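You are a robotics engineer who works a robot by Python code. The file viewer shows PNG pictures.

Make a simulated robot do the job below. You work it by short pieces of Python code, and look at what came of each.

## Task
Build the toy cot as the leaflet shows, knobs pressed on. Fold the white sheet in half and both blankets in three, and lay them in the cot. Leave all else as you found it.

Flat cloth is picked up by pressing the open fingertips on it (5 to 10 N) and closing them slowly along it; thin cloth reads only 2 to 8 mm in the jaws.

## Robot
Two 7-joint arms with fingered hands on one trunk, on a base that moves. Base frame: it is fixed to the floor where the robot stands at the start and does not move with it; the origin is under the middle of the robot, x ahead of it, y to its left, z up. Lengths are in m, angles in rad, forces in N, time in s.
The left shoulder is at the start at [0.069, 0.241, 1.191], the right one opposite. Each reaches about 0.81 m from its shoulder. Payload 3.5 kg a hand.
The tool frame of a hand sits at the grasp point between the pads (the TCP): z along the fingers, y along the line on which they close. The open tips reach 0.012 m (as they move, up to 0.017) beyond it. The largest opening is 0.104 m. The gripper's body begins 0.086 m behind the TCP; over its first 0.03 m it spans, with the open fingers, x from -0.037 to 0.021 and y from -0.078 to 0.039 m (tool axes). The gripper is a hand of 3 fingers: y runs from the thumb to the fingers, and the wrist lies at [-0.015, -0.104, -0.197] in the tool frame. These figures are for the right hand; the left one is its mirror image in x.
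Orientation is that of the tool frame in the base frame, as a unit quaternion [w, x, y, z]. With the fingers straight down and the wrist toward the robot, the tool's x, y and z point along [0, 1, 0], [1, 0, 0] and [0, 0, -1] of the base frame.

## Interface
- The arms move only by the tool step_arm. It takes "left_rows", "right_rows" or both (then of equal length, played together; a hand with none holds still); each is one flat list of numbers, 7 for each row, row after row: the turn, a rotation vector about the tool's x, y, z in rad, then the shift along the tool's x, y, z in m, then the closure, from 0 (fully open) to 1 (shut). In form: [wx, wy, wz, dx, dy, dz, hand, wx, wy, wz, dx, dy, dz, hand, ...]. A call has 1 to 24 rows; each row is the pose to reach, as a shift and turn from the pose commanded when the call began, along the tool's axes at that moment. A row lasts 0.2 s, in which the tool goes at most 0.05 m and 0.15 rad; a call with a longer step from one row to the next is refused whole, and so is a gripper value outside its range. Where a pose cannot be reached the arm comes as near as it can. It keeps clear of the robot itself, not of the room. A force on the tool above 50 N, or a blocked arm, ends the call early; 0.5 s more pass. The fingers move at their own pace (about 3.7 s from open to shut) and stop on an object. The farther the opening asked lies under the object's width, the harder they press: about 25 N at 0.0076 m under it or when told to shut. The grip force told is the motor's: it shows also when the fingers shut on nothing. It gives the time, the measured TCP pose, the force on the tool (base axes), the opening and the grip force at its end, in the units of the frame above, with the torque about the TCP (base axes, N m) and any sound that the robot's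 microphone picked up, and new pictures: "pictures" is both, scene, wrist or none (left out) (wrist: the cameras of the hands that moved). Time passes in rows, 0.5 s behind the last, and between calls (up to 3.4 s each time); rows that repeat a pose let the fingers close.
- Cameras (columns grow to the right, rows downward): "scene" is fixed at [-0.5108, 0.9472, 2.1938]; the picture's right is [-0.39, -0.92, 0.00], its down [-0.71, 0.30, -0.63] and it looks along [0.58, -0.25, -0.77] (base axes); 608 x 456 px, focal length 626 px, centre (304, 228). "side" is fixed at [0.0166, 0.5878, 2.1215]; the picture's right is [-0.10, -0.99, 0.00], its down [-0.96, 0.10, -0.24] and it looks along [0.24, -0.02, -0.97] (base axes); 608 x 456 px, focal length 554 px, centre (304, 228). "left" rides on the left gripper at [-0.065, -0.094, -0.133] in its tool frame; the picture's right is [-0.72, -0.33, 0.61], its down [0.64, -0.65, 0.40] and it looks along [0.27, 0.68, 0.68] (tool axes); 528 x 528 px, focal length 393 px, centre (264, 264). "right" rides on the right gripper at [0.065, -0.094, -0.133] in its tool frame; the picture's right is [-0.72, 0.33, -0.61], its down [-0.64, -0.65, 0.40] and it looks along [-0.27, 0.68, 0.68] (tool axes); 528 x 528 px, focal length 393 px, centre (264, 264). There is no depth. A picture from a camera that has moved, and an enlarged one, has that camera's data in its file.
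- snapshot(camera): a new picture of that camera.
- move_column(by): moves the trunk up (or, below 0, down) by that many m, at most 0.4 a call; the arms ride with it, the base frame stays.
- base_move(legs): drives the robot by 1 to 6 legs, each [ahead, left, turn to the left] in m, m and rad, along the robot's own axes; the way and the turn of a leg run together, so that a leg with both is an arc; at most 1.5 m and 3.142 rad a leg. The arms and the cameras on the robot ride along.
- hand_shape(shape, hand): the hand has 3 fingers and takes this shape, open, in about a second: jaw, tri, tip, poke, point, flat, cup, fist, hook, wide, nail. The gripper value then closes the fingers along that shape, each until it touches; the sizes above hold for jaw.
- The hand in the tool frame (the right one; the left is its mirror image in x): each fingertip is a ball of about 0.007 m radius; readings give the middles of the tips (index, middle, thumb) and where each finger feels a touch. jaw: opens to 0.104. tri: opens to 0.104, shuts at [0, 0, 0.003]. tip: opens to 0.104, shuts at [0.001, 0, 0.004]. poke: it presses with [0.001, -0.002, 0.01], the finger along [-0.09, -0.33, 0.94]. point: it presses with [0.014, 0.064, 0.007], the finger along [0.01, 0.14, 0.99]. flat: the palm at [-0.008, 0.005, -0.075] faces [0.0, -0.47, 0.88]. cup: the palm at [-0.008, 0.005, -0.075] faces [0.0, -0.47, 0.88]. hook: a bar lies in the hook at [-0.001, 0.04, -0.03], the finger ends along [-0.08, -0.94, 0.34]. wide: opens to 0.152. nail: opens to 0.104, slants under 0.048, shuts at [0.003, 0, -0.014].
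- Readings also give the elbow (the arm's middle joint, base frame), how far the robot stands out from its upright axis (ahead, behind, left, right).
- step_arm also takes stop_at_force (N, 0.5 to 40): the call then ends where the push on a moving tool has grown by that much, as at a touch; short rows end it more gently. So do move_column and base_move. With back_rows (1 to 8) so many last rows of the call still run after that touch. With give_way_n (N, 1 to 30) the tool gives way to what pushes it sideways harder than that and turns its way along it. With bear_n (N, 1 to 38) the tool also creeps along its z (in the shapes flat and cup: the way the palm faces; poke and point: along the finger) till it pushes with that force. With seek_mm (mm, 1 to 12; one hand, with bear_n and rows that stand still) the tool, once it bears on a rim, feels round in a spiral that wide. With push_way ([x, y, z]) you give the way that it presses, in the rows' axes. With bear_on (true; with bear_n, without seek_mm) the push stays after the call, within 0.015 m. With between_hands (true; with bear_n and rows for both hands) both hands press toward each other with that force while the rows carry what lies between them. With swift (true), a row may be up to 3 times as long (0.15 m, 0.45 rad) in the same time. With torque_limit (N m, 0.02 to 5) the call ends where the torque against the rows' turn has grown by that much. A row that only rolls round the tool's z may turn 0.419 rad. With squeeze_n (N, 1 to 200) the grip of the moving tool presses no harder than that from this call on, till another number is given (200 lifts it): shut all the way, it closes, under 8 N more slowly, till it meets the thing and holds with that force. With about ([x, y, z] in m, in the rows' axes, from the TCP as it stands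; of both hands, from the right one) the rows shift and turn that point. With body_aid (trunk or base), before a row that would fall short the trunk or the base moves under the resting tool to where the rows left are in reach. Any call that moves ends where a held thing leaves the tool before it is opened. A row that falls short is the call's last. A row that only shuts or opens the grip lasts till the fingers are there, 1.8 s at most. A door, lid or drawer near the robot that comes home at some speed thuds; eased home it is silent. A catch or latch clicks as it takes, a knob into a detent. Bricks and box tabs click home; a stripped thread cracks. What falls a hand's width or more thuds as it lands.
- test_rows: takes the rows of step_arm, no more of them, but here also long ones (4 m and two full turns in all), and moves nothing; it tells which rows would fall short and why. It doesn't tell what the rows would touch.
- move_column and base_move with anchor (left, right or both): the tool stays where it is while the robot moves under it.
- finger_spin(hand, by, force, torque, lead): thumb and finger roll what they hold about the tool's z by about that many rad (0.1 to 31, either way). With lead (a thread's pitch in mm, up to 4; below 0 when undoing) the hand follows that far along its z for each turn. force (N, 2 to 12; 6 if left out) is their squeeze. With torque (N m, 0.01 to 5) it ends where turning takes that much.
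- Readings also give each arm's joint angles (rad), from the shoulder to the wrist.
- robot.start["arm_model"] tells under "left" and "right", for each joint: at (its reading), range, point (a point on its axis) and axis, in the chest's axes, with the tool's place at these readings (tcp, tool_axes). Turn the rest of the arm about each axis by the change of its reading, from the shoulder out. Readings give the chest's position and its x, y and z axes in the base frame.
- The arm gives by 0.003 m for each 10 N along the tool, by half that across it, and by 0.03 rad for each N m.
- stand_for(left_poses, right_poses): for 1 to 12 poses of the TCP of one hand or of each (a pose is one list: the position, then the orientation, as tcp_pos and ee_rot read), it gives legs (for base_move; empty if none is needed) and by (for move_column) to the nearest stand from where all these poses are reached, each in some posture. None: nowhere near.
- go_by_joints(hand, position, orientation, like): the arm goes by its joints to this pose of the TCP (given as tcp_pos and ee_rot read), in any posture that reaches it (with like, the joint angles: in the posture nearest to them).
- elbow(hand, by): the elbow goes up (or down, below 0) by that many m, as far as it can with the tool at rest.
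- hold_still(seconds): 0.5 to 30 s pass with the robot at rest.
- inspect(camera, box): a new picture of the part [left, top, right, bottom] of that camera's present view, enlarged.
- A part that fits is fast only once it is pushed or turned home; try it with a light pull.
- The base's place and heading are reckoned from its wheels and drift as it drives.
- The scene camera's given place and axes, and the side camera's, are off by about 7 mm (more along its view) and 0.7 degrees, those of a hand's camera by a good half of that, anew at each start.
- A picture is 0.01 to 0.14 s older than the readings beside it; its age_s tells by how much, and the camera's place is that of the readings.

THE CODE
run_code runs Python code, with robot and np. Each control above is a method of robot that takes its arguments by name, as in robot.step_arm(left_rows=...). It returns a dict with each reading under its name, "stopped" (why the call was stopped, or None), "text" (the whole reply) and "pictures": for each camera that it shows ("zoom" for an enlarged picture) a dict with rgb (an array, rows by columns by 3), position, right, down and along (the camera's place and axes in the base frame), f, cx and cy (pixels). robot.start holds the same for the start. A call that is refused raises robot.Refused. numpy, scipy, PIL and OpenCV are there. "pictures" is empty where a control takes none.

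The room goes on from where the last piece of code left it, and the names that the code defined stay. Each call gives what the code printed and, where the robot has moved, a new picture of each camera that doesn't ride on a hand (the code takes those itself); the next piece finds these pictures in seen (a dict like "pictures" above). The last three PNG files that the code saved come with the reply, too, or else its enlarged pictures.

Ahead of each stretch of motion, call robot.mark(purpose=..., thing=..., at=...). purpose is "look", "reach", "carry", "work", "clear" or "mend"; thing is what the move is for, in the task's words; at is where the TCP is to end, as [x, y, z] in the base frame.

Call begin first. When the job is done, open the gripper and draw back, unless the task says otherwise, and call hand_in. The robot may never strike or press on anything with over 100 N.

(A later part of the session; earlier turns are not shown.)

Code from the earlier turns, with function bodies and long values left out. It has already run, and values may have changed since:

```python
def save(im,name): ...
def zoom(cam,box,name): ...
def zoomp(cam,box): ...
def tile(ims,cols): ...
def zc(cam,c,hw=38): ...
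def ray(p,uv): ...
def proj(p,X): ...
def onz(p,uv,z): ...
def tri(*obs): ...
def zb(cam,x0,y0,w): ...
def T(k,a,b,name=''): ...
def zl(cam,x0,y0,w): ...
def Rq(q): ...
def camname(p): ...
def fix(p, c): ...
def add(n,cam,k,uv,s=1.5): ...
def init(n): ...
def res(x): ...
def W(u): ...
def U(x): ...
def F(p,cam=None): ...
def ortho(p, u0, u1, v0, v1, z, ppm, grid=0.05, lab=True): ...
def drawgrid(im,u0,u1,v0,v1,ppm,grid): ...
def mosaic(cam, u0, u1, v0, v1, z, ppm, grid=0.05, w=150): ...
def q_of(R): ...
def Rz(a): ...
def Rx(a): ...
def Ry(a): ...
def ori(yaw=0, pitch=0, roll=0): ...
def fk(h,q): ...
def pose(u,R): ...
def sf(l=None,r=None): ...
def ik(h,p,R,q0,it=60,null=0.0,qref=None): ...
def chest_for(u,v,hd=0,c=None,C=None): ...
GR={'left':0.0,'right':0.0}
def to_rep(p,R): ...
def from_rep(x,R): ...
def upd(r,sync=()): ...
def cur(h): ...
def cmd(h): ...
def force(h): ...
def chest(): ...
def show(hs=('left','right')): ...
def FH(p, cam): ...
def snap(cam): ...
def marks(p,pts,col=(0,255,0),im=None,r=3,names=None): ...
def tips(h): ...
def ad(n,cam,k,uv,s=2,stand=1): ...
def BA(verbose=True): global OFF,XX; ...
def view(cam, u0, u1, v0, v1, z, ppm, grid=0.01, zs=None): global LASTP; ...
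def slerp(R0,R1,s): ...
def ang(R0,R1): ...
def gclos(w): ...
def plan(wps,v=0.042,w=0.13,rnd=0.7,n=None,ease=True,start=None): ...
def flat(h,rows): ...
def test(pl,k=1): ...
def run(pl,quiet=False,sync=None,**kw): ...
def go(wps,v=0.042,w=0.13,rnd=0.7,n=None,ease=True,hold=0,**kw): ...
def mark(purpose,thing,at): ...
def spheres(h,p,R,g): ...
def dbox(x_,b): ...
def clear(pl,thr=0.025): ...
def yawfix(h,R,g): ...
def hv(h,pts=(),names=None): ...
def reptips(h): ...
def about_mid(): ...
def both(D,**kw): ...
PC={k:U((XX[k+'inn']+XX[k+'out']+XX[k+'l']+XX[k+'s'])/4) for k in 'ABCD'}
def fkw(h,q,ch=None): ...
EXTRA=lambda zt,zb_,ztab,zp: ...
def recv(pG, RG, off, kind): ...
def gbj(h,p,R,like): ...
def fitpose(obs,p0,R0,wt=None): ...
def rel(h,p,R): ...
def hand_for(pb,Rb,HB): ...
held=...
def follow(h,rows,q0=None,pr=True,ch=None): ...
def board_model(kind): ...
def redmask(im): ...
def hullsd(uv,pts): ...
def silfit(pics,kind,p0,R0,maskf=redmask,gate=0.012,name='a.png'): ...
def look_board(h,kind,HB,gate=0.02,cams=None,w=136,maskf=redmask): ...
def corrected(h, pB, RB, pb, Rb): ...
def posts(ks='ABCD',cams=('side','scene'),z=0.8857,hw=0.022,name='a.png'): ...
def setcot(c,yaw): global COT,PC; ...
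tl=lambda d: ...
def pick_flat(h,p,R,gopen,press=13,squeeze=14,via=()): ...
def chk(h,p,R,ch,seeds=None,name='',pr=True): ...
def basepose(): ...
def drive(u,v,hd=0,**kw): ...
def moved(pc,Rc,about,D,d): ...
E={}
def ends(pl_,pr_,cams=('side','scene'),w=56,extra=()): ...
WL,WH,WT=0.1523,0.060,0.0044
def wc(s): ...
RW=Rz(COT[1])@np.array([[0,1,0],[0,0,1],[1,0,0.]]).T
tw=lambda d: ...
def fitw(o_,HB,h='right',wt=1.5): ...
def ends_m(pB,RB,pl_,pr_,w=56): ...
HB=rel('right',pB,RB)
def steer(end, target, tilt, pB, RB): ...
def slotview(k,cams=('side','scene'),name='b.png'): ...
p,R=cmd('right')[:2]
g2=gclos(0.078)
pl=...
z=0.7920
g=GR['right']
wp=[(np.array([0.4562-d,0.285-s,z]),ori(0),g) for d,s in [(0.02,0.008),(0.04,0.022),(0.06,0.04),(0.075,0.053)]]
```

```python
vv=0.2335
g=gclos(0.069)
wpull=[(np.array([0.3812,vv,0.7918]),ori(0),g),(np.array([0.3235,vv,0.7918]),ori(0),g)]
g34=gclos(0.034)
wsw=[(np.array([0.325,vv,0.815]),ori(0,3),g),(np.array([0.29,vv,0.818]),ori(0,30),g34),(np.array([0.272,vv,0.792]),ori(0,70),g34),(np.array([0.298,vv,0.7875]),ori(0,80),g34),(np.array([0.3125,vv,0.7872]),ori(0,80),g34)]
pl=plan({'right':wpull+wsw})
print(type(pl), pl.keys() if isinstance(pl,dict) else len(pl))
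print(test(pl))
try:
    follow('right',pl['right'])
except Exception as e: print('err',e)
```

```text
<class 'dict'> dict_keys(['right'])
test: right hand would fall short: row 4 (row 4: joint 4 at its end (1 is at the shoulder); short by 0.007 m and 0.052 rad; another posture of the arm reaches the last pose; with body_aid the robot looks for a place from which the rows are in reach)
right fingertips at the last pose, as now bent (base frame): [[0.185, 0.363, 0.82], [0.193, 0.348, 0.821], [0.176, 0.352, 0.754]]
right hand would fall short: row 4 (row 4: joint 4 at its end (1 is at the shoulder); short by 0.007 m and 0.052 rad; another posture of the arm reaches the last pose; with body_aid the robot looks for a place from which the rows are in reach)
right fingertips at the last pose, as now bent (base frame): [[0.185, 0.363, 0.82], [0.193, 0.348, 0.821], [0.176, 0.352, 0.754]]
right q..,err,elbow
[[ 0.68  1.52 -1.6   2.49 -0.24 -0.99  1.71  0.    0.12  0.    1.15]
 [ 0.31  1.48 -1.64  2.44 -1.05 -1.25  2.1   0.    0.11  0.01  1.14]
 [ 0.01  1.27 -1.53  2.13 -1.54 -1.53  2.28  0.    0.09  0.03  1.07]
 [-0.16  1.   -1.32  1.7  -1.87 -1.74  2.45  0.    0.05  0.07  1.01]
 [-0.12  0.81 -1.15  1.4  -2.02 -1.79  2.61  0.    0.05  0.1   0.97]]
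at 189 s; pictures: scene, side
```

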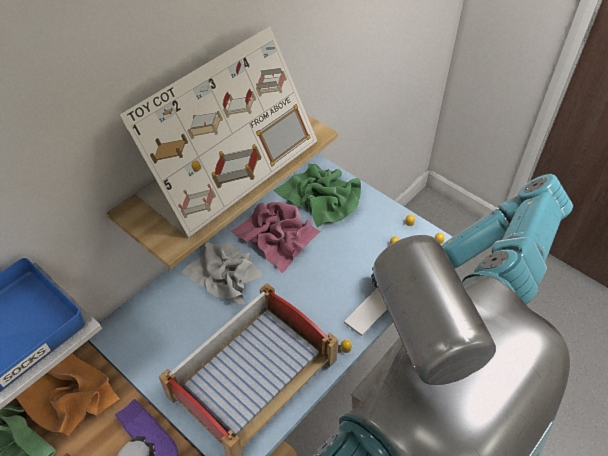

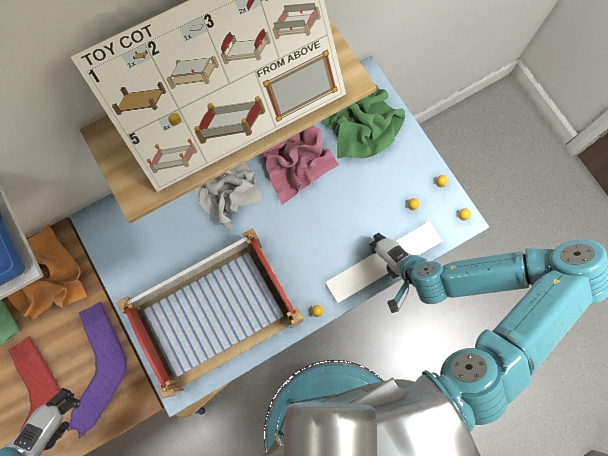

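```python
def dbox(p,lo,hi):
    d=np.maximum(np.maximum(np.array(lo)-p,p-np.array(hi)),0);return np.linalg.norm(d)
def swingchk(wsw,w0):
    prev=w0
    for (p,pi,w) in wsw:
        for s in (0.25,0.5,0.75,1):
            P=prev[0]+(np.array(p)-prev[0])*s;Pi=prev[1]+(pi-prev[1])*s;ww=prev[2]+(w-prev[2])*s
            R=ori(0,Pi)
            f=P+R@[0,ww/2+0.007,0.004];t=P+R@[0,-ww/2-0.008,0.003]
            wr=P+R@[-0.015,-0.104,-0.197]
            print(np.round(P[[0,2]],3),round(Pi),round(ww,3),'f',np.round(f[[0,2]],3),round(dbox(f[[0,2]],[0.3,0.781],[0.36,0.79])-0.007,3),'t',np.round(t[[0,2]],3),round(dbox(t[[0,2]],[0.3,0.781],[0.36,0.79])-0.007,3),'wr',round(np.linalg.norm(wr-[0.097,0.303,1.19]),3))
        prev=(np.array(p),pi,w)
sw=[([0.3275,vv,0.797],14,0.069),([0.312,vv,0.803],30,0.066),([0.288,vv,0.801],50,0.05),([0.276,vv,0.792],70,0.036),([0.298,vv,0.7875],80,0.034),([0.3125,vv,0.7872],80,0.034)]
swingchk(sw,(np.array([0.3245,vv,0.7928]),0,0.069))
wsw=[(np.array(p),ori(0,pi),gclos(w)) for p,pi,w in sw]
pl=plan({'right':wpull+wsw})
print(test(pl))
```

```text
[0.325 0.794] 4 0.069 f [0.367 0.792] 0.0 t [0.283 0.788] 0.01 wr 0.249
[0.326 0.795] 7 0.069 f [0.368 0.796] 0.003 t [0.284 0.787] 0.009 wr 0.25
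[0.327 0.796] 10 0.069 f [0.368 0.8  ] 0.006 t [0.286 0.785] 0.007 wr 0.252
[0.328 0.797] 14 0.069 f [0.369 0.803] 0.009 t [0.287 0.784] 0.006 wr 0.256
[0.324 0.798] 18 0.068 f [0.364 0.807] 0.011 t [0.284 0.783] 0.009 wr 0.26
[0.32 0.8 ] 22 0.068 f [0.359 0.812] 0.015 t [0.282 0.782] 0.011 wr 0.266
[0.316 0.802] 26 0.067 f [0.354 0.816] 0.019 t [0.28  0.781] 0.013 wr 0.273
[0.312 0.803] 30 0.066 f [0.349 0.82 ] 0.023 t [0.278 0.78 ] 0.015 wr 0.283
[0.306 0.802] 35 0.062 f [0.339 0.821] 0.024 t [0.276 0.778] 0.017 wr 0.298
[0.3   0.802] 40 0.058 f [0.33  0.822] 0.025 t [0.274 0.776] 0.02 wr 0.315
[0.294 0.802] 45 0.054 f [0.321 0.823] 0.026 t [0.271 0.775] 0.022 wr 0.334
[0.288 0.801] 50 0.05 f [0.312 0.823] 0.026 t [0.269 0.774] 0.025 wr 0.353
[0.285 0.799] 55 0.046 f [0.306 0.821] 0.024 t [0.27  0.771] 0.025 wr 0.375
[0.282 0.796] 60 0.043 f [0.3   0.819] 0.022 t [0.27  0.769] 0.025 wr 0.396
[0.279 0.794] 65 0.04 f [0.294 0.817] 0.02 t [0.27  0.768] 0.026 wr 0.417
[0.276 0.792] 70 0.036 f [0.288 0.814] 0.02 t [0.27  0.767] 0.026 wr 0.439
[0.282 0.791] 72 0.035 f [0.293 0.813] 0.017 t [0.277 0.765] 0.021 wr 0.448
[0.287 0.79 ] 75 0.035 f [0.297 0.812] 0.016 t [0.283 0.764] 0.017 wr 0.458
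[0.292 0.789] 78 0.035 f [0.302 0.811] 0.014 t [0.29  0.763] 0.013 wr 0.468
[0.298 0.788] 80 0.034 f [0.306 0.81 ] 0.013 t [0.297 0.762] 0.012 wr 0.478
[0.302 0.787] 80 0.034 f [0.31 0.81] 0.013 t [0.3   0.762] 0.012 wr 0.478
[0.305 0.787] 80 0.034 f [0.313 0.81 ] 0.013 t [0.304 0.762] 0.012 wr 0.478
[0.309 0.787] 80 0.034 f [0.317 0.81 ] 0.013 t [0.307 0.762] 0.012 wr 0.478
[0.312 0.787] 80 0.034 f [0.321 0.81 ] 0.013 t [0.311 0.762] 0.012 wr 0.479
test: every row is in reach
right fingertips at the last pose, as now bent (base frame): [[0.185, 0.363, 0.82], [0.193, 0.348, 0.821], [0.176, 0.352, 0.754]]
every row is in reach
right fingertips at the last pose, as now bent (base frame): [[0.185, 0.363, 0.82], [0.193, 0.348, 0.821], [0.176, 0.352, 0.754]]
at 189 s; pictures: scene, side
```

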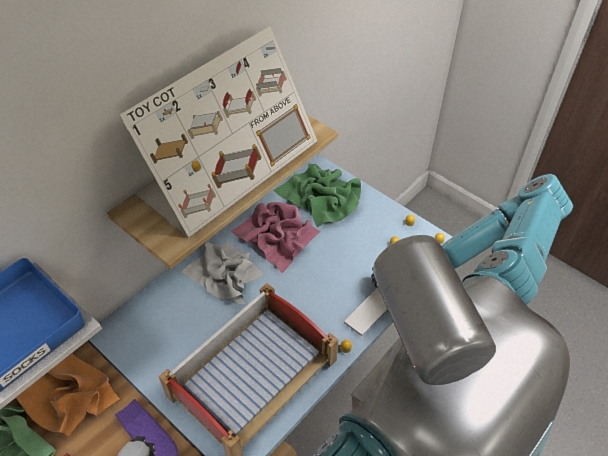

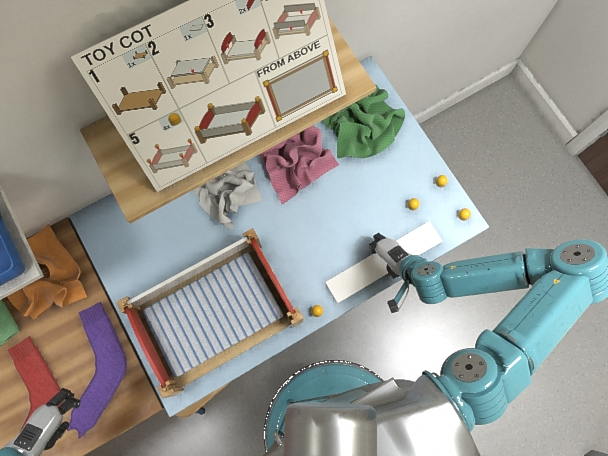

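```python
g=gclos(0.069)
go({'right':[(np.array([0.3812,0.2325,0.7918]),ori(0),g)]},n=1)
go({'right':[(np.array([0.3245,vv,0.7916]),ori(0),g)]},v=0.011)
print(tips('right'))
save(mosaic('side',0.26,0.45,0.0,0.50,0.79,2000,grid=0.02),'a.png')
```

```text
t 191.1 stopped None
  right p [0.3821 0.2323 0.7931] err mm [ 0.9 -0.2  1.3] deg [ 0.1  0.1 -0. ] F [-0.4  0.2  0.4] w 0.0679 g 0.0 q [ 0.96  1.4  -1.67  2.33  0.09 -0.92  1.54] elb [0.16 0.01 1.14]
  | right joints allow a turn about the tool's z of: [1.745, -0.524]
t 192.8 stopped None
  right p [0.3254 0.2331 0.7928] err mm [ 0.9 -0.4  1.2] deg [ 0.1  0.1 -0. ] F [0.3 0.1 0.1] w 0.0677 g 0.1 q [ 0.83  1.49 -1.72  2.45 -0.13 -0.96  1.66] elb [0.13 0.01 1.15]
  | right joints allow a turn about the tool's z of: [1.571, -0.524]
[[0.3675 0.2391 0.7898]
 [0.3666 0.2212 0.789 ]
 [0.2823 0.233  0.7903]]
at 193 s; pictures: scene, side, a.png
```

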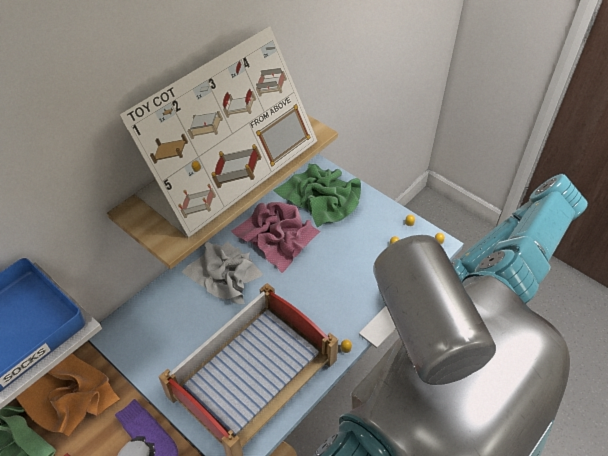

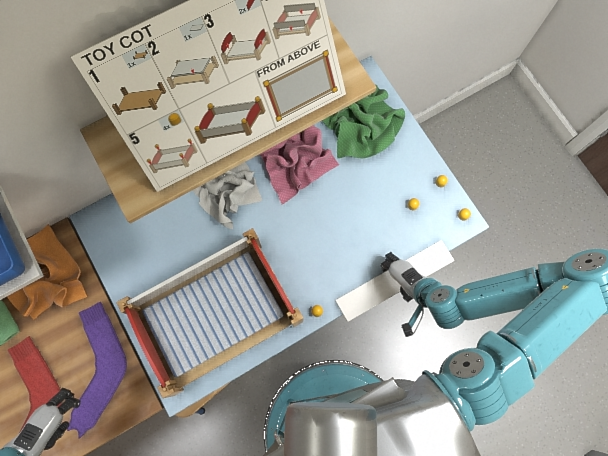

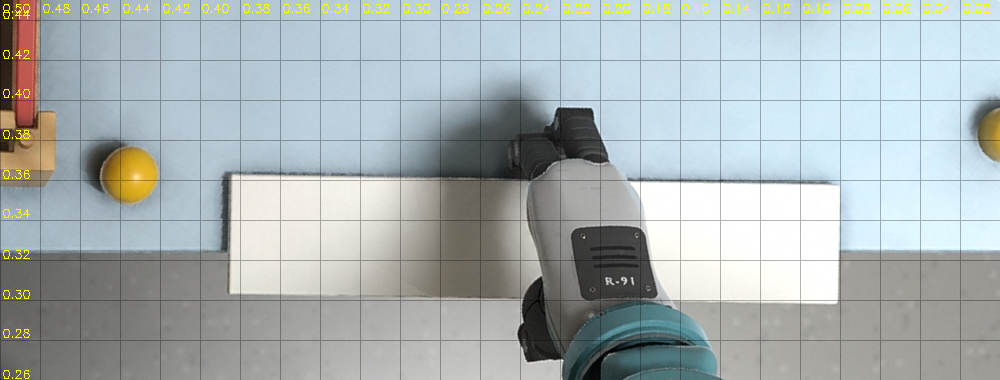

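```python
vv=0.233
sw=[([0.3285,vv,0.7975],14,0.069),([0.312,vv,0.803],30,0.066),([0.288,vv,0.801],50,0.05),([0.276,vv,0.792],70,0.036),([0.298,vv,0.7875],80,0.034),([0.3125,vv,0.7872],80,0.034)]
wsw=[(np.array(p),ori(0,pi),gclos(w)) for p,pi,w in sw]
pl=plan({'right':wsw},v=0.03,w=0.11)
t=test(pl)
if t.startswith('every'):
    mark('reach','second white side rail',[0.3125,vv,0.7872])
    run(pl)
    print(tips('right'))
    a=hv('right');b=mosaic('side',0.26,0.45,0.0,0.50,0.79,2000,grid=0.02)
    save(a,'a.png');save(b,'b.png')
```

```text
test: every row is in reach
right fingertips at the last pose, as now bent (base frame): [[0.187, 0.363, 0.829], [0.194, 0.348, 0.828], [0.175, 0.351, 0.746]]
t 196.2 stopped None
  right p [0.3134 0.2321 0.7883] err mm [ 0.9 -0.9  1.1] deg [0.1 0.  0.3] F [-1.  -0.8  0.5] w 0.0356 g 0.0 q [ 0.11  0.85 -1.52  1.4  -1.85 -1.94  2.55] elb [0.09 0.1  0.97]
  | right joints allow a turn about the tool's z of: [0.524, -5.236]
[[0.3214 0.238  0.8114]
 [0.3212 0.2207 0.8129]
 [0.312  0.2325 0.7642]]
at 196 s; pictures: scene, side, a.png, b.png
```

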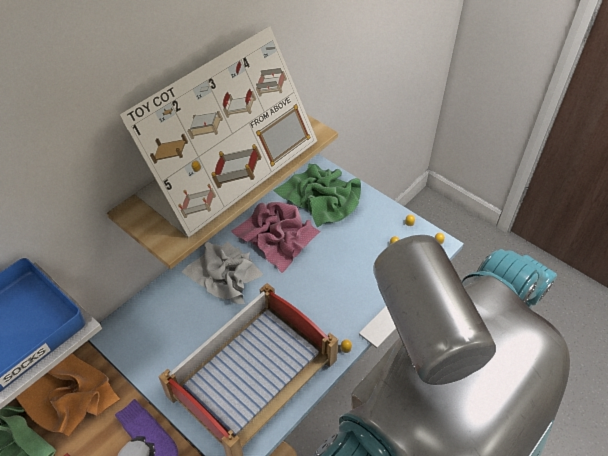

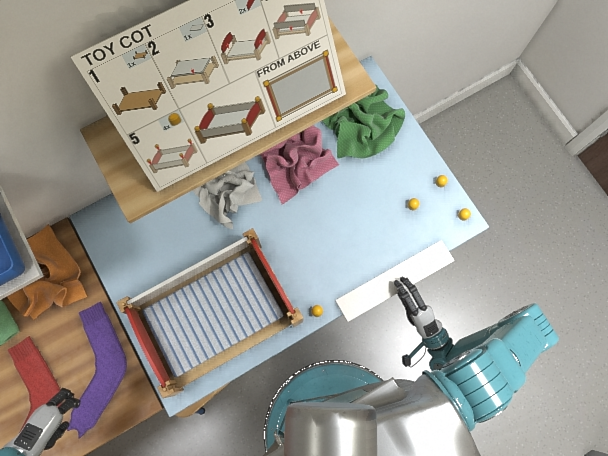

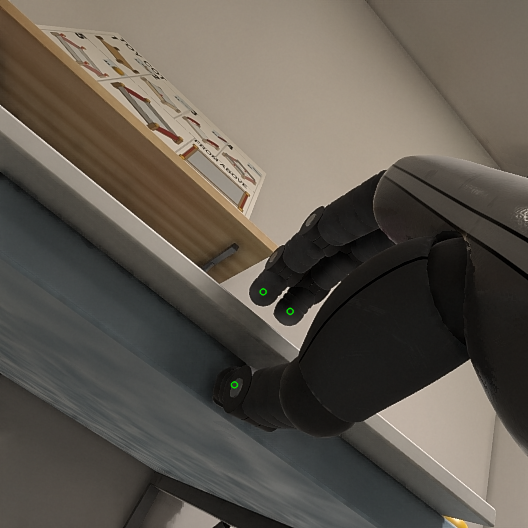

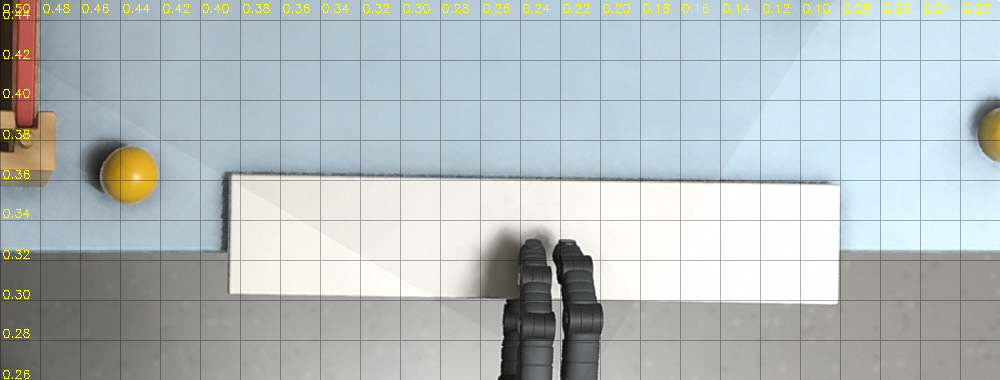

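```python
p,R=cmd('right')[:2]
go({'right':[(p,R,1.0)]},n=1,squeeze_n=14)
print(tips('right'))
cN=(PC['B']+PC['C'])/2;print(cN)
wc_=[([0.32,0.233,0.815],ori(0,77)),([0.40,0.235,0.87],ori(0,58)),([0.47,0.27,0.93],ori(3,28)),([0.46,0.40,0.985],ori(8,8)),([0.40,0.58,0.98],ori(8,0)),([0.3755,0.654,0.965],ori(8,0))]
pl=plan({'right':[(np.array(a),b,1.0) for a,b in wc_]},v=0.035,w=0.1)
print(len(pl['right']));t=test(pl)
follow('right',pl['right'])
```

```text
t 198.6 stopped None
  right p [0.3134 0.2321 0.7887] err mm [ 0.9 -0.9  1.5] deg [-0.   0.1  0.2] F [-0.7 -0.6  0.8] w 0.0065 g 14.0 q [ 0.11  0.86 -1.52  1.4  -1.85 -1.94  2.55] elb [0.1  0.1  0.97]
  | left_mean force: [-0.19, 0.21, -1.12]
  | right_mean force: [-0.67, -1.23, 0.71]
  | right_touch: [[0.0044, 0.0017, 0.0043], [-0.0105, 0.0021, 0.0041], [-0.0005, -0.0076, 0.0018]]
  | right joints allow a turn about the tool's z of: [0.524, -5.236]
[[0.3177 0.2376 0.7943]
 [0.3174 0.2212 0.7943]
 [0.3126 0.2318 0.7757]]
[0.3731 0.6503 0.8857]
23
test: right hand would fall short: row 11, 12, 13, 14, 15, 16, 17, 18, 19, 20, 21, 22, 23 (row 11: joint 4 at its end (1 is at the shoulder); short by 0.02 m and 0.07 rad; another posture of the arm reaches the last pose; with body_aid the robot looks for a place from which the rows are in reach)
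right fingertips at the last pose, as now bent (base frame): [[0.064, 0.77, 0.963], [0.073, 0.756, 0.963], [0.051, 0.755, 0.964]]
right q..,err,elbow
[[-0.02  1.09 -1.26  1.87 -1.78 -1.59  2.39  0.    0.08  0.05  1.03]
 [ 0.15  1.38 -0.97  2.43 -0.88 -1.09  1.9   0.    0.12  0.01  1.11]
 [ 0.77  0.96 -0.86  2.49  0.35 -1.52  1.11  0.03  0.23  0.07  1.05]
 [ 1.42  0.37 -1.4   2.34  0.7  -1.89  1.59  0.    0.38  0.22  1.11]
 [ 1.79 -0.14 -1.72  1.98  0.99 -1.67  2.01  0.    0.39  0.38  1.21]]
at 199 s; pictures: scene, side
```

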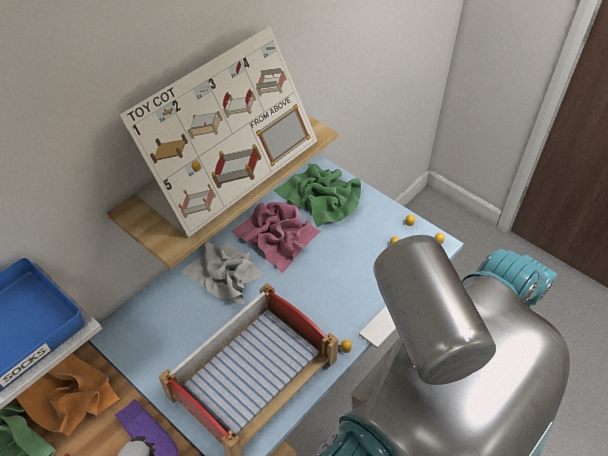

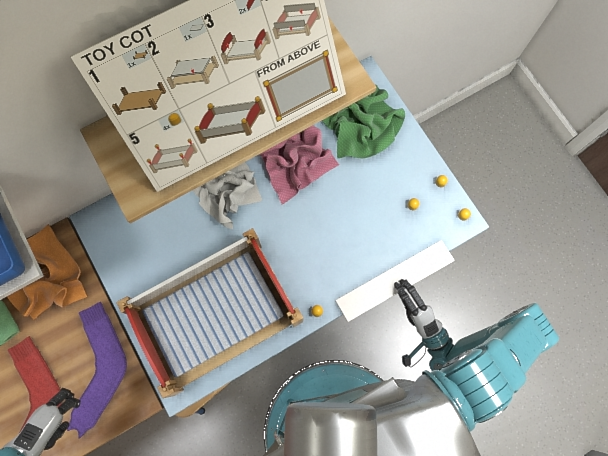

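```python
wc_=[([0.32,0.233,0.815],ori(0,77)),([0.425,0.22,0.858],ori(0,58)),([0.53,0.24,0.912],ori(2,26)),([0.552,0.33,0.968],ori(6,9)),([0.47,0.54,0.975],ori(8,0)),([0.3755,0.654,0.965],ori(8,0))]
pl=plan({'right':[(np.array(a),b,1.0) for a,b in wc_]},v=0.035,w=0.1)
print(len(pl['right']));t=test(pl)
follow('right',pl['right'])
pl2=plan({'right':[(np.array(a),b,1.0) for a,b in wc_+[([0.3755,0.654,0.867],ori(8,0))]]},v=0.049,w=0.14)
print(len(pl2['right']));t=test(pl2)
```

```text
26
test: every row is in reach
right fingertips at the last pose, as now bent (base frame): [[0.064, 0.77, 0.963], [0.073, 0.756, 0.963], [0.051, 0.755, 0.964]]
right q..,err,elbow
[[-0.    0.99 -1.32  1.67 -1.86 -1.73  2.47  0.    0.08  0.07  1.  ]
 [ 0.21  1.34 -0.96  2.26 -0.88 -0.97  1.98  0.    0.12  0.02  1.1 ]
 [ 0.99  0.95 -0.93  2.2   0.58 -1.33  0.98  0.    0.26  0.07  1.08]
 [ 1.41  0.41 -1.36  2.14  0.71 -1.73  1.41  0.    0.38  0.21  1.11]
 [ 1.77 -0.14 -1.71  1.98  0.98 -1.68  2.    0.    0.39  0.38  1.21]]
21
test: every row is in reach
right fingertips at the last pose, as now bent (base frame): [[0.064, 0.77, 0.865], [0.073, 0.756, 0.865], [0.051, 0.755, 0.866]]
at 199 s; pictures: scene, side
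```

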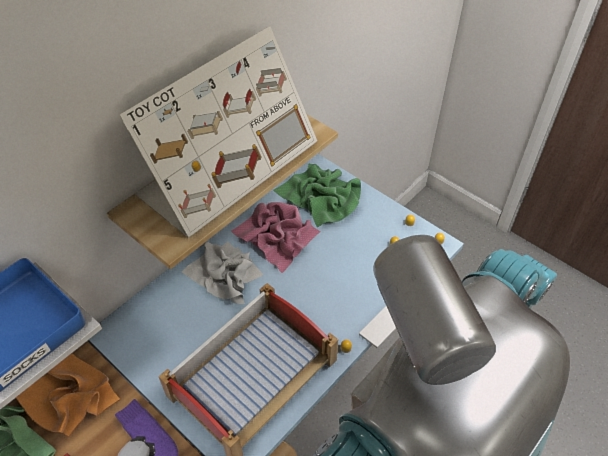

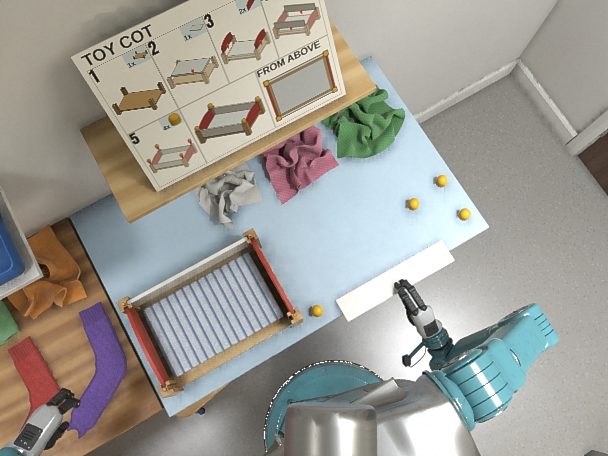

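```python
mark('carry','second white side rail',[0.3755,0.654,0.868])
wc_=[([0.32,0.233,0.815],ori(0,77)),([0.425,0.22,0.858],ori(0,58)),([0.53,0.24,0.912],ori(2,26)),([0.552,0.33,0.968],ori(6,8)),([0.49,0.52,0.975],ori(8,0))]
pl=plan({'right':[(np.array(a),b,1.0) for a,b in wc_]},v=0.033,w=0.095)
print(len(pl['right']))
run(pl)
pB,RB=held('right',HB);print(pB,RB)
r=ends_m(pB,RB,pB+RB@[WL,0.03,0],pB-RB@[WL,-0.03,0])
```

```text
22
t 203.5 stopped None
  right p [0.4905 0.52   0.9759] err mm [ 0.5 -0.   0.9] deg [-0.2 -0.1  0.4] F [-0.2 -0.5 -0.7] w 0.0054 g 14.0 q [ 1.34  0.37 -1.26  2.08  0.68 -1.76  1.3 ] elb [0.37 0.22 1.09]
  | right_touch: [[0.005, 0.0019, 0.0041], [-0.0102, 0.0013, 0.0039], [-0.0004, -0.0069, 0.0017]]
  | right joints allow a turn about the tool's z of: [2.269, -4.014]
[0.4872 0.5151 0.9276] [[ 0.0158  0.0064  0.9999]
 [ 0.9998  0.0095 -0.0159]
 [-0.0096  0.9999 -0.0063]]
at 204 s; pictures: scene, side, a.png
```

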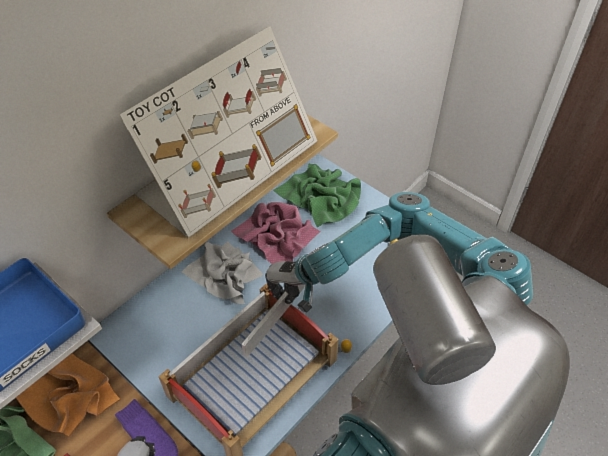

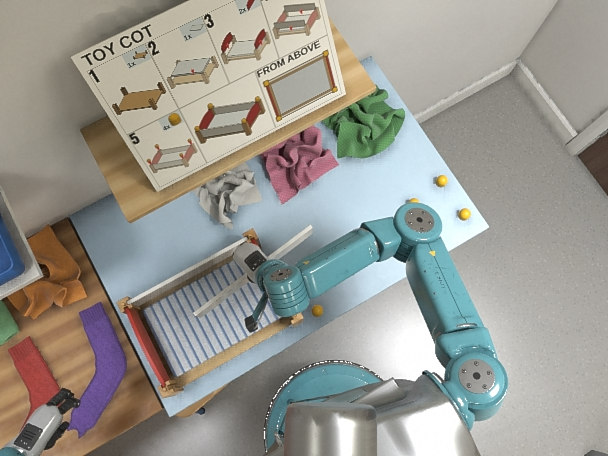

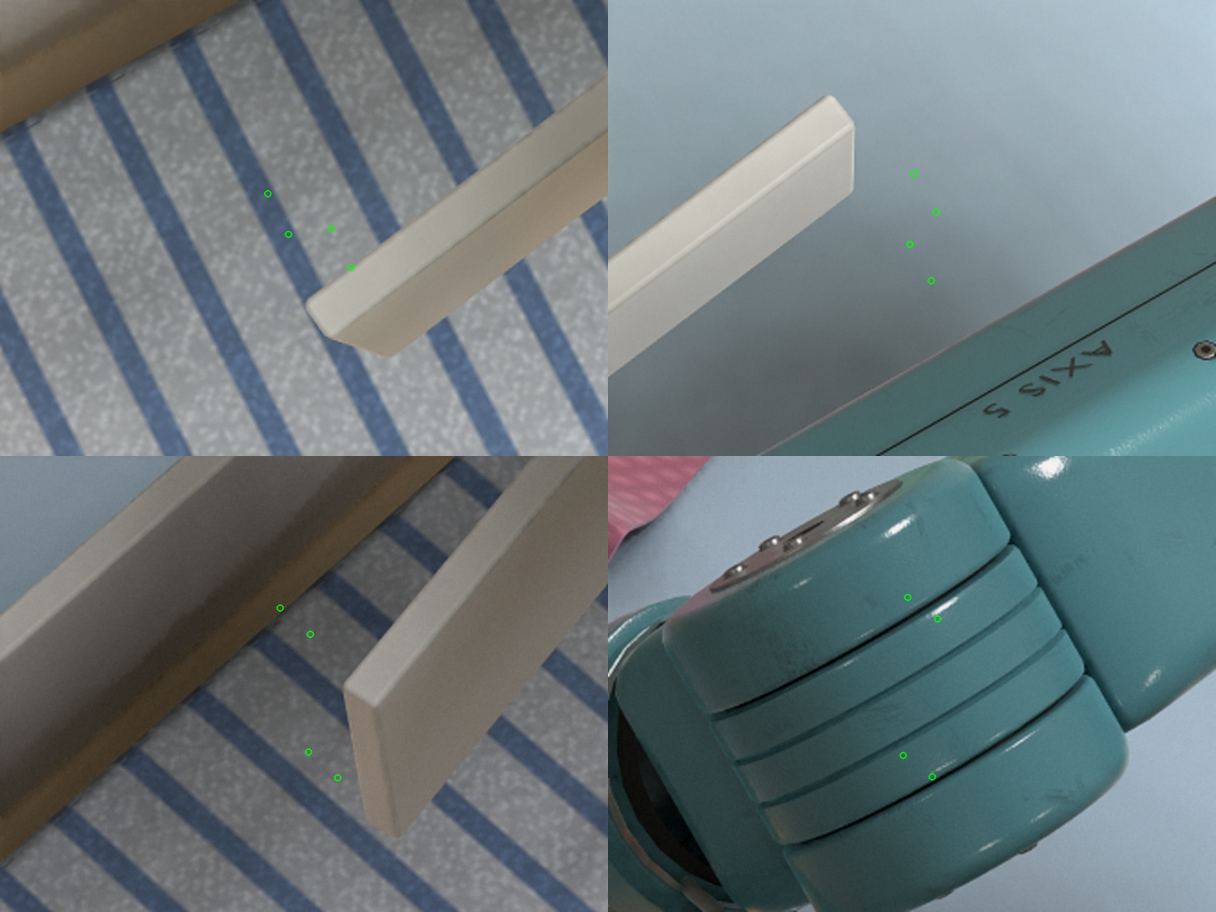

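```python
obs=[(E['side','L'],wc('Lt+'),(305,302)),(E['side','L'],wc('Lt-'),(330,340)),(E['side','L'],wc('Lb-'),(389,359)),
(E['side','R'],wc('Rt+'),(222,93)),(E['side','R'],wc('Rt-'),(247,126)),(E['side','R'],wc('Rb-'),(247,194)),
(E['scene','L'],wc('Lt+'),(343,228)),(E['scene','L'],wc('Lt-'),(376,253)),(E['scene','L'],wc('Lb-'),(398,385)),(E['scene','L'],wc('Lb+'),(365,367))]
pB,RB=fitpose(obs,pB,RB)
print(pB,RB,pB+RB@[WL,0,0],pB-RB@[WL,0,0])
p,R=cur('right')[:2]
HB=(R.T@(pB-p),R.T@RB);print(HB)
save(hv('right',[pB+RB@np.array(wc(k)) for k in ['Rt+','Rt-','Rb+','Rb-']]),'a.png')
```

```text
res mm [-0.3 -0.   0.  -0.2  0.   0.1 -0.  -0.1  0.5  0.2 -0.2 -0.3 -0.2  0.2  0.2 -0.3  0.1  0.6 -0.  -0.3]
[0.489  0.519  0.9283] [[-0.1266 -0.0183  0.9918]
 [ 0.9918  0.0161  0.1269]
 [-0.0183  0.9997  0.0161]] [0.4698 0.67   0.9255] [0.5083 0.3679 0.9311]
(array([-0.0006, -0.0017,  0.0476]), array([[ 0.9997,  0.015 , -0.0186],
       [ 0.0188, -0.0138,  0.9997],
       [ 0.0148, -0.9998, -0.0141]]))
at 204 s; pictures: a.png
```

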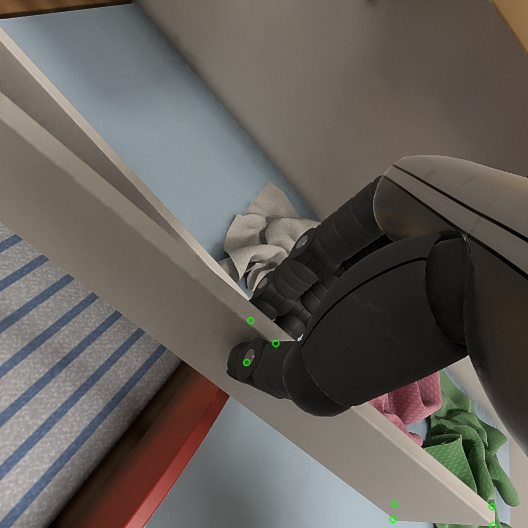

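```python
Rt=RW
ph,Rh=corrected('right',pB,RB,np.array([cN[0],cN[1],0.897]),Rt)
print(ph,Rh)
pl=plan({'right':[(np.array([0.42,0.63,0.972]),slerp(cmd('right')[1],Rh,0.8),1.0),(ph+[0.003,0,0.012],Rh,1.0),(ph,Rh,1.0)]},v=0.028,w=0.05)
print(len(pl['right']));t=test(pl)
follow('right',pl['right'])
pl2=plan({'right':[(np.array([0.42,0.63,0.972]),slerp(cmd('right')[1],Rh,0.8),1.0),(ph,Rh,1.0),(ph-[0,0,0.08],Rh,1.0)]},v=0.028,w=0.05)
t=test(pl2)
```

```text
[0.3749 0.6503 0.9437] [[ 0.0016  0.9999 -0.0158]
 [ 0.9998 -0.0013  0.0185]
 [ 0.0185 -0.0159 -0.9997]]
9
test: every row is in reach
right fingertips at the last pose, as now bent (base frame): [[0.066, 0.766, 0.942], [0.073, 0.751, 0.94], [0.051, 0.753, 0.943]]
right q..,err,elbow
[[ 1.4   0.36 -1.34  2.07  0.72 -1.74  1.39  0.    0.38  0.23  1.11]
 [ 1.55  0.22 -1.5   2.04  0.8  -1.74  1.63  0.    0.4   0.27  1.15]
 [ 1.68  0.05 -1.62  1.98  0.91 -1.72  1.85  0.    0.4   0.32  1.18]
 [ 1.76 -0.1  -1.71  1.95  0.99 -1.7   2.05  0.    0.4   0.36  1.2 ]
 [ 1.77 -0.17 -1.78  1.95  1.01 -1.68  2.16  0.    0.39  0.39  1.21]]
test: every row is in reach
right fingertips at the last pose, as now bent (base frame): [[0.066, 0.766, 0.862], [0.073, 0.751, 0.86], [0.051, 0.753, 0.863]]
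at 204 s; pictures: scene, side
```

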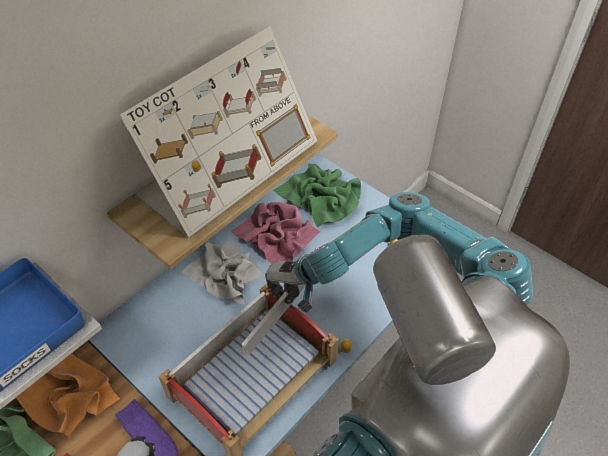

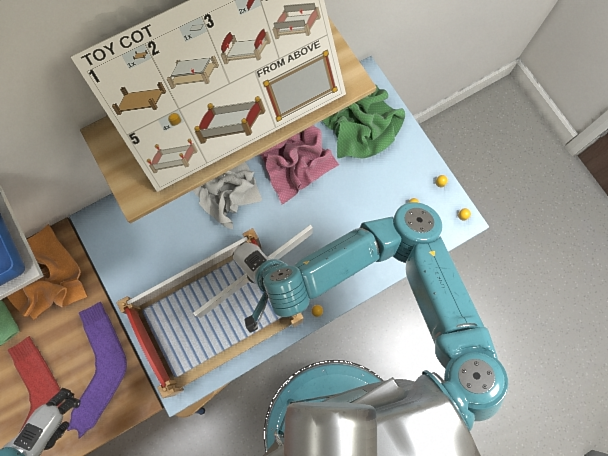

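```python
ref=zl('right',330,396,132)
ref=ref['rgb'] if isinstance(ref,dict) else ref
run(pl)
pB,RB=held('right',HB);print(pB,pB+RB@[WL,0,0],pB-RB@[WL,0,0])
now=zl('right',330,396,132)
from PIL import Image
save(tile([ref,now['rgb']],2),'b.png')
posts('CB')
```

```text
t 205.6 stopped None
  right p [0.3751 0.6499 0.9445] err mm [ 0.2 -0.4  0.9] deg [-0.2  0.1  0. ] F [ 0.   0.1 -0.8] w 0.0054 g 14.1 q [ 1.57 -0.14 -1.65  1.94  0.85 -1.86  2.02] elb [0.39 0.38 1.15]
  | right_touch: [[0.0049, 0.0014, 0.0037], [-0.0111, 0.0009, 0.0036], [0.0003, -0.007, 0.0021]]
  | right joints allow a turn about the tool's z of: [0.873, -3.665]
[0.3727 0.65   0.8969] [0.3757 0.8022 0.8969] [0.3696 0.4977 0.8969]
at 206 s; pictures: scene, side, b.png, a.png
```

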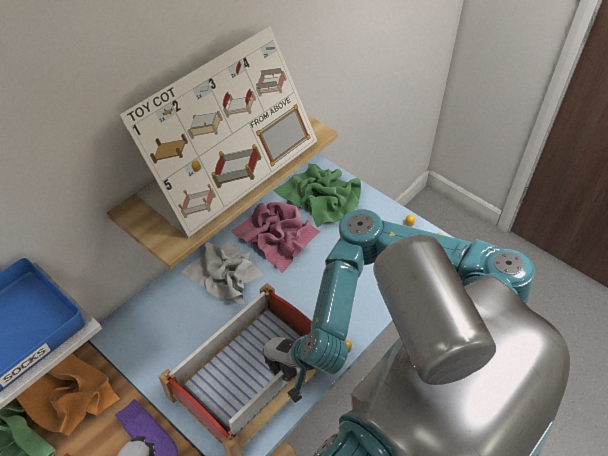

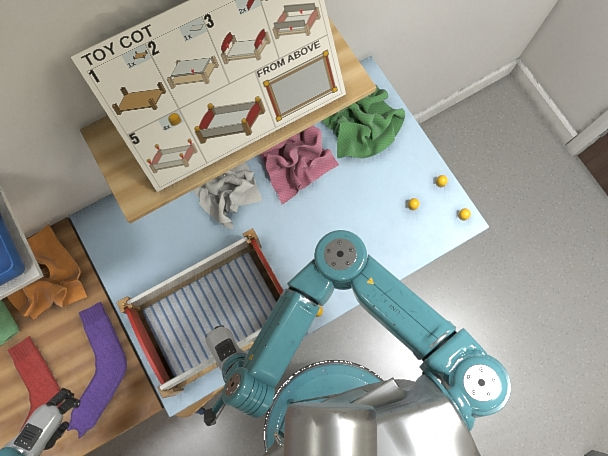

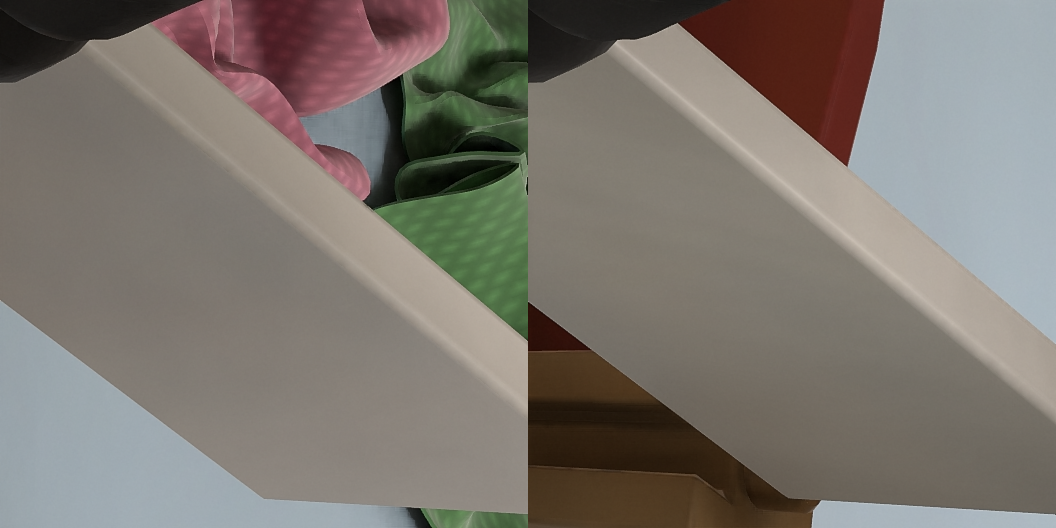

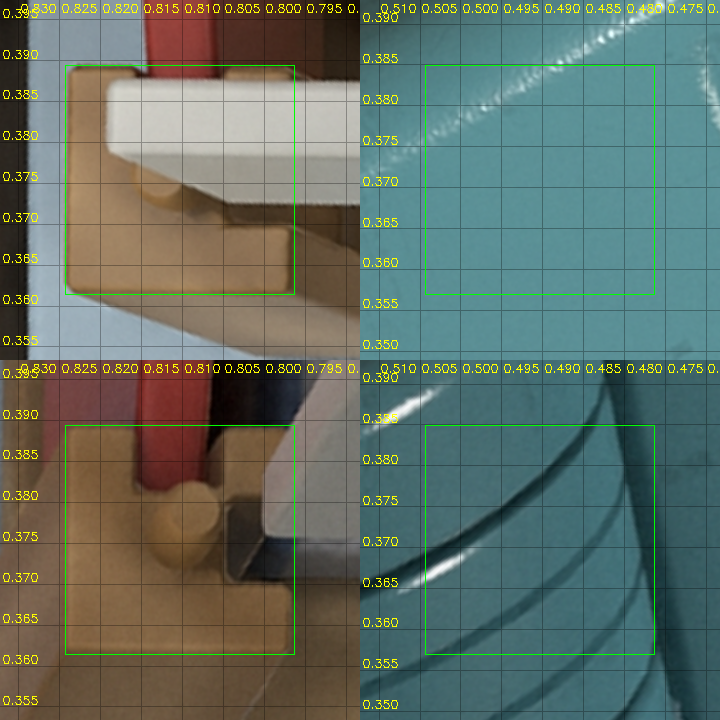

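```python
pic=FH(zl('right',330,440,88),'right')
import cv2
im=np.array(pic['rgb']).copy()
im=np.clip(im.astype(float)*1.8,0,255).astype(np.uint8)
Rc=Rz(-0.8)
def pp(X): return tuple(int(round(x)) for x in proj(pic,W(np.array(X))))
B=PC['B']
pts={'n_in':(-0.0054,0.014,0),'n_back':(-0.0054,0.0055,0),'f_in':(0.0054,0.014,0),'f_back':(0.0054,0.0055,0),'c_n':(-0.014,0.014,0),'c_f':(0.014,0.014,0)}
for k,d in pts.items():
    X=B+Rc@np.array(d);c=pp(X);cv2.circle(im,c,3,(0,255,0),1);cv2.putText(im,k,(c[0]+4,c[1]-4),0,0.4,(0,255,0),1);print(k,c)
    c2=pp(X-[0,0,0.03]);cv2.line(im,c,c2,(0,255,0),1)
for k in ['Rb-','Rb+','Rt-']:
    c=pp(pB+RB@np.array(wc(k)));cv2.circle(im,c,3,(255,0,255),1);print(k,c)
save(cv2.resize(im,None,fx=1.6,fy=1.6),'a.png')
print(pic['f'],np.linalg.norm(U(pic['position'])-B))
```

```text
n_in (246, 440)
n_back (300, 481)
f_in (263, 330)
f_back (315, 370)
c_n (231, 533)
c_f (276, 247)
Rb- (376, 481)
Rb+ (388, 388)
Rt- (976, 518)
2355.8 0.3056730398123659
at 206 s; pictures: a.png
```

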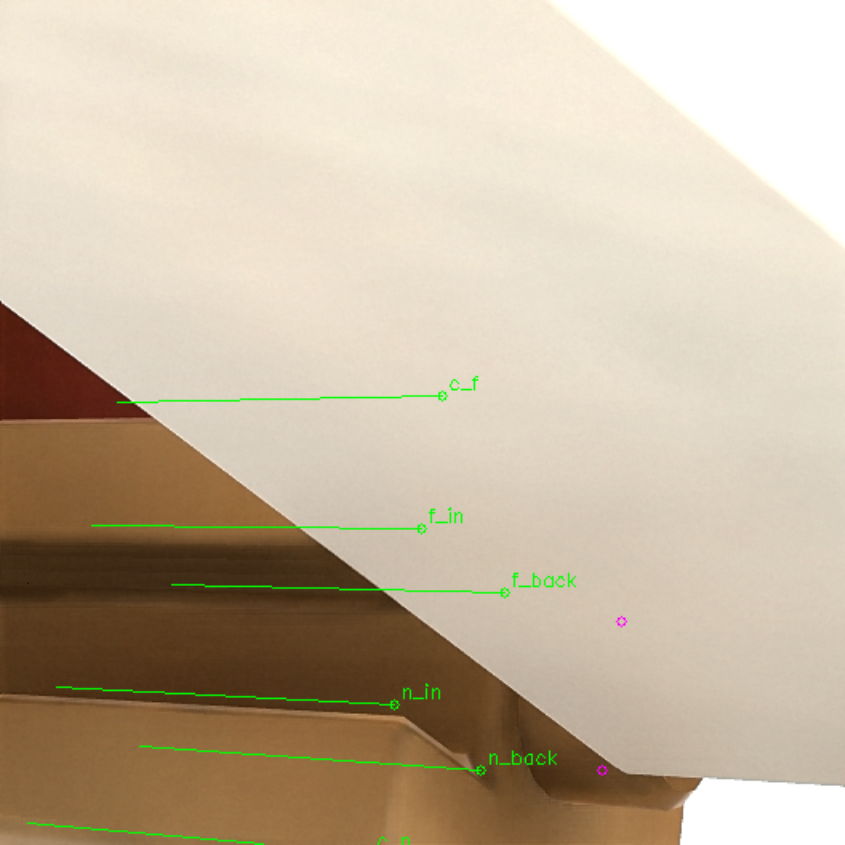

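```python
p,R=cmd('right')[:2]
R=Rz(0.25)@R
go({'right':[(p+[0,0.0006,-0.005],R,1.0),(p+[0,0.0006,-0.02],R,1.0)]},n=5,stop_at_force=4)
pB,RB=held('right',HB);print(pB,pB+RB@[WL,0,0],pB-RB@[WL,0,0])
now=zl('right',330,396,132)
save(tile([ref,now['rgb']],2),'b.png')
posts('C')
```

```text
t 207.0 stopped None
  right p [0.3752 0.6499 0.9239] err mm [ 0.2 -0.9  0.3] deg [-0.2  0.1 -0.1] F [-0.3 -0.3 -0.4] w 0.0054 g 14.1 q [ 1.53 -0.14 -1.7   1.93  0.81 -1.83  2.03] elb [0.39 0.38 1.14]
  | right_touch: [[0.0054, 0.0021, 0.0042], [-0.0115, 0.002, 0.0038], [-0.0001, -0.0064, 0.0023]]
  | right joints allow a turn about the tool's z of: [0.873, -1.571]
[0.3727 0.65   0.8763] [0.3754 0.8023 0.8763] [0.3701 0.4978 0.8763]
at 207 s; pictures: scene, side, b.png, a.png
```

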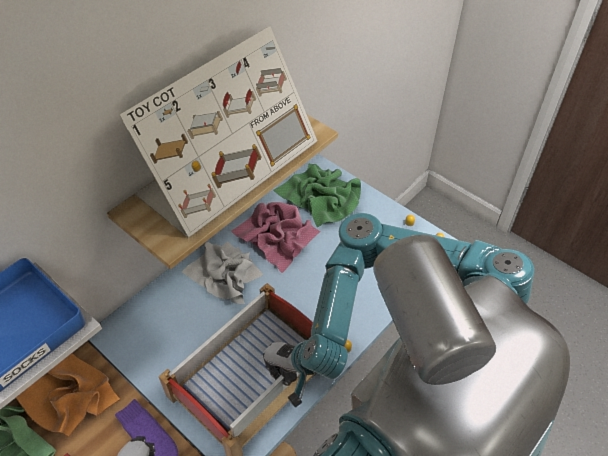

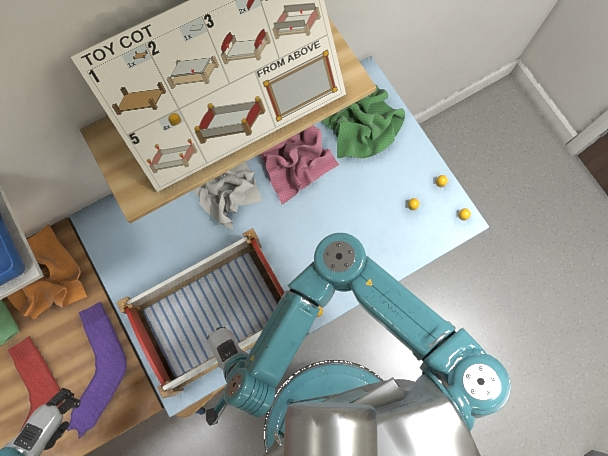

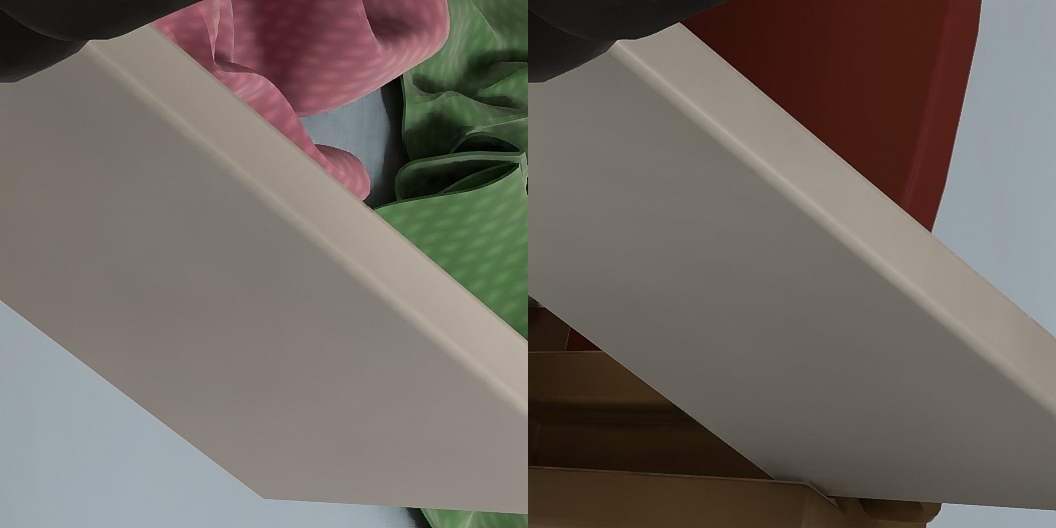

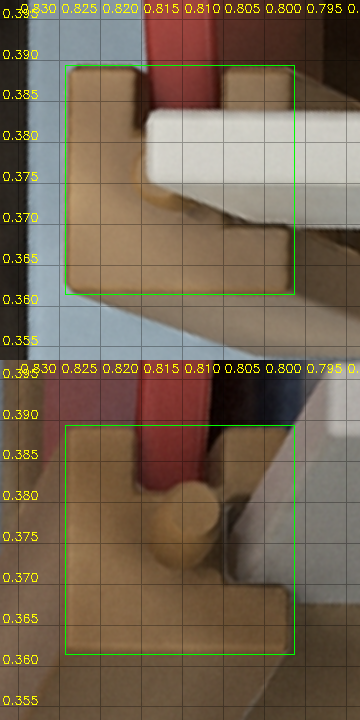

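```python
p,R=cmd('right')[:2]
go({'right':[(p+[0.0003,0.0,-0.0575],R,1.0)]},n=10,stop_at_force=5)
pB,RB=held('right',HB);print(pB,pB+RB@[WL,0,0],pB-RB@[WL,0,0])
now=zl('right',330,396,132)
save(now['rgb'],'b.png')
posts('CDA')
```

```text
t 209.9 stopped None
  right p [0.3755 0.6505 0.8676] err mm [ 0.3 -0.4  1.5] deg [-0.2  0.1 -0.1] F [-0.9 -0.3  2.9] w 0.0054 g 13.8 q [ 1.25 -0.11 -1.69  1.86  0.52 -1.86  1.88] elb [0.36 0.37 1.06]
  | right_touch: [[0.0056, 0.0021, 0.0046], [-0.0109, 0.0009, 0.0049], [0.0005, -0.0073, 0.0019]]
  | right joints allow a turn about the tool's z of: [0.873, -1.571]
[0.3731 0.6505 0.82  ] [0.3757 0.8028 0.82  ] [0.3704 0.4983 0.82  ]
at 210 s; pictures: scene, side, b.png, a.png
```

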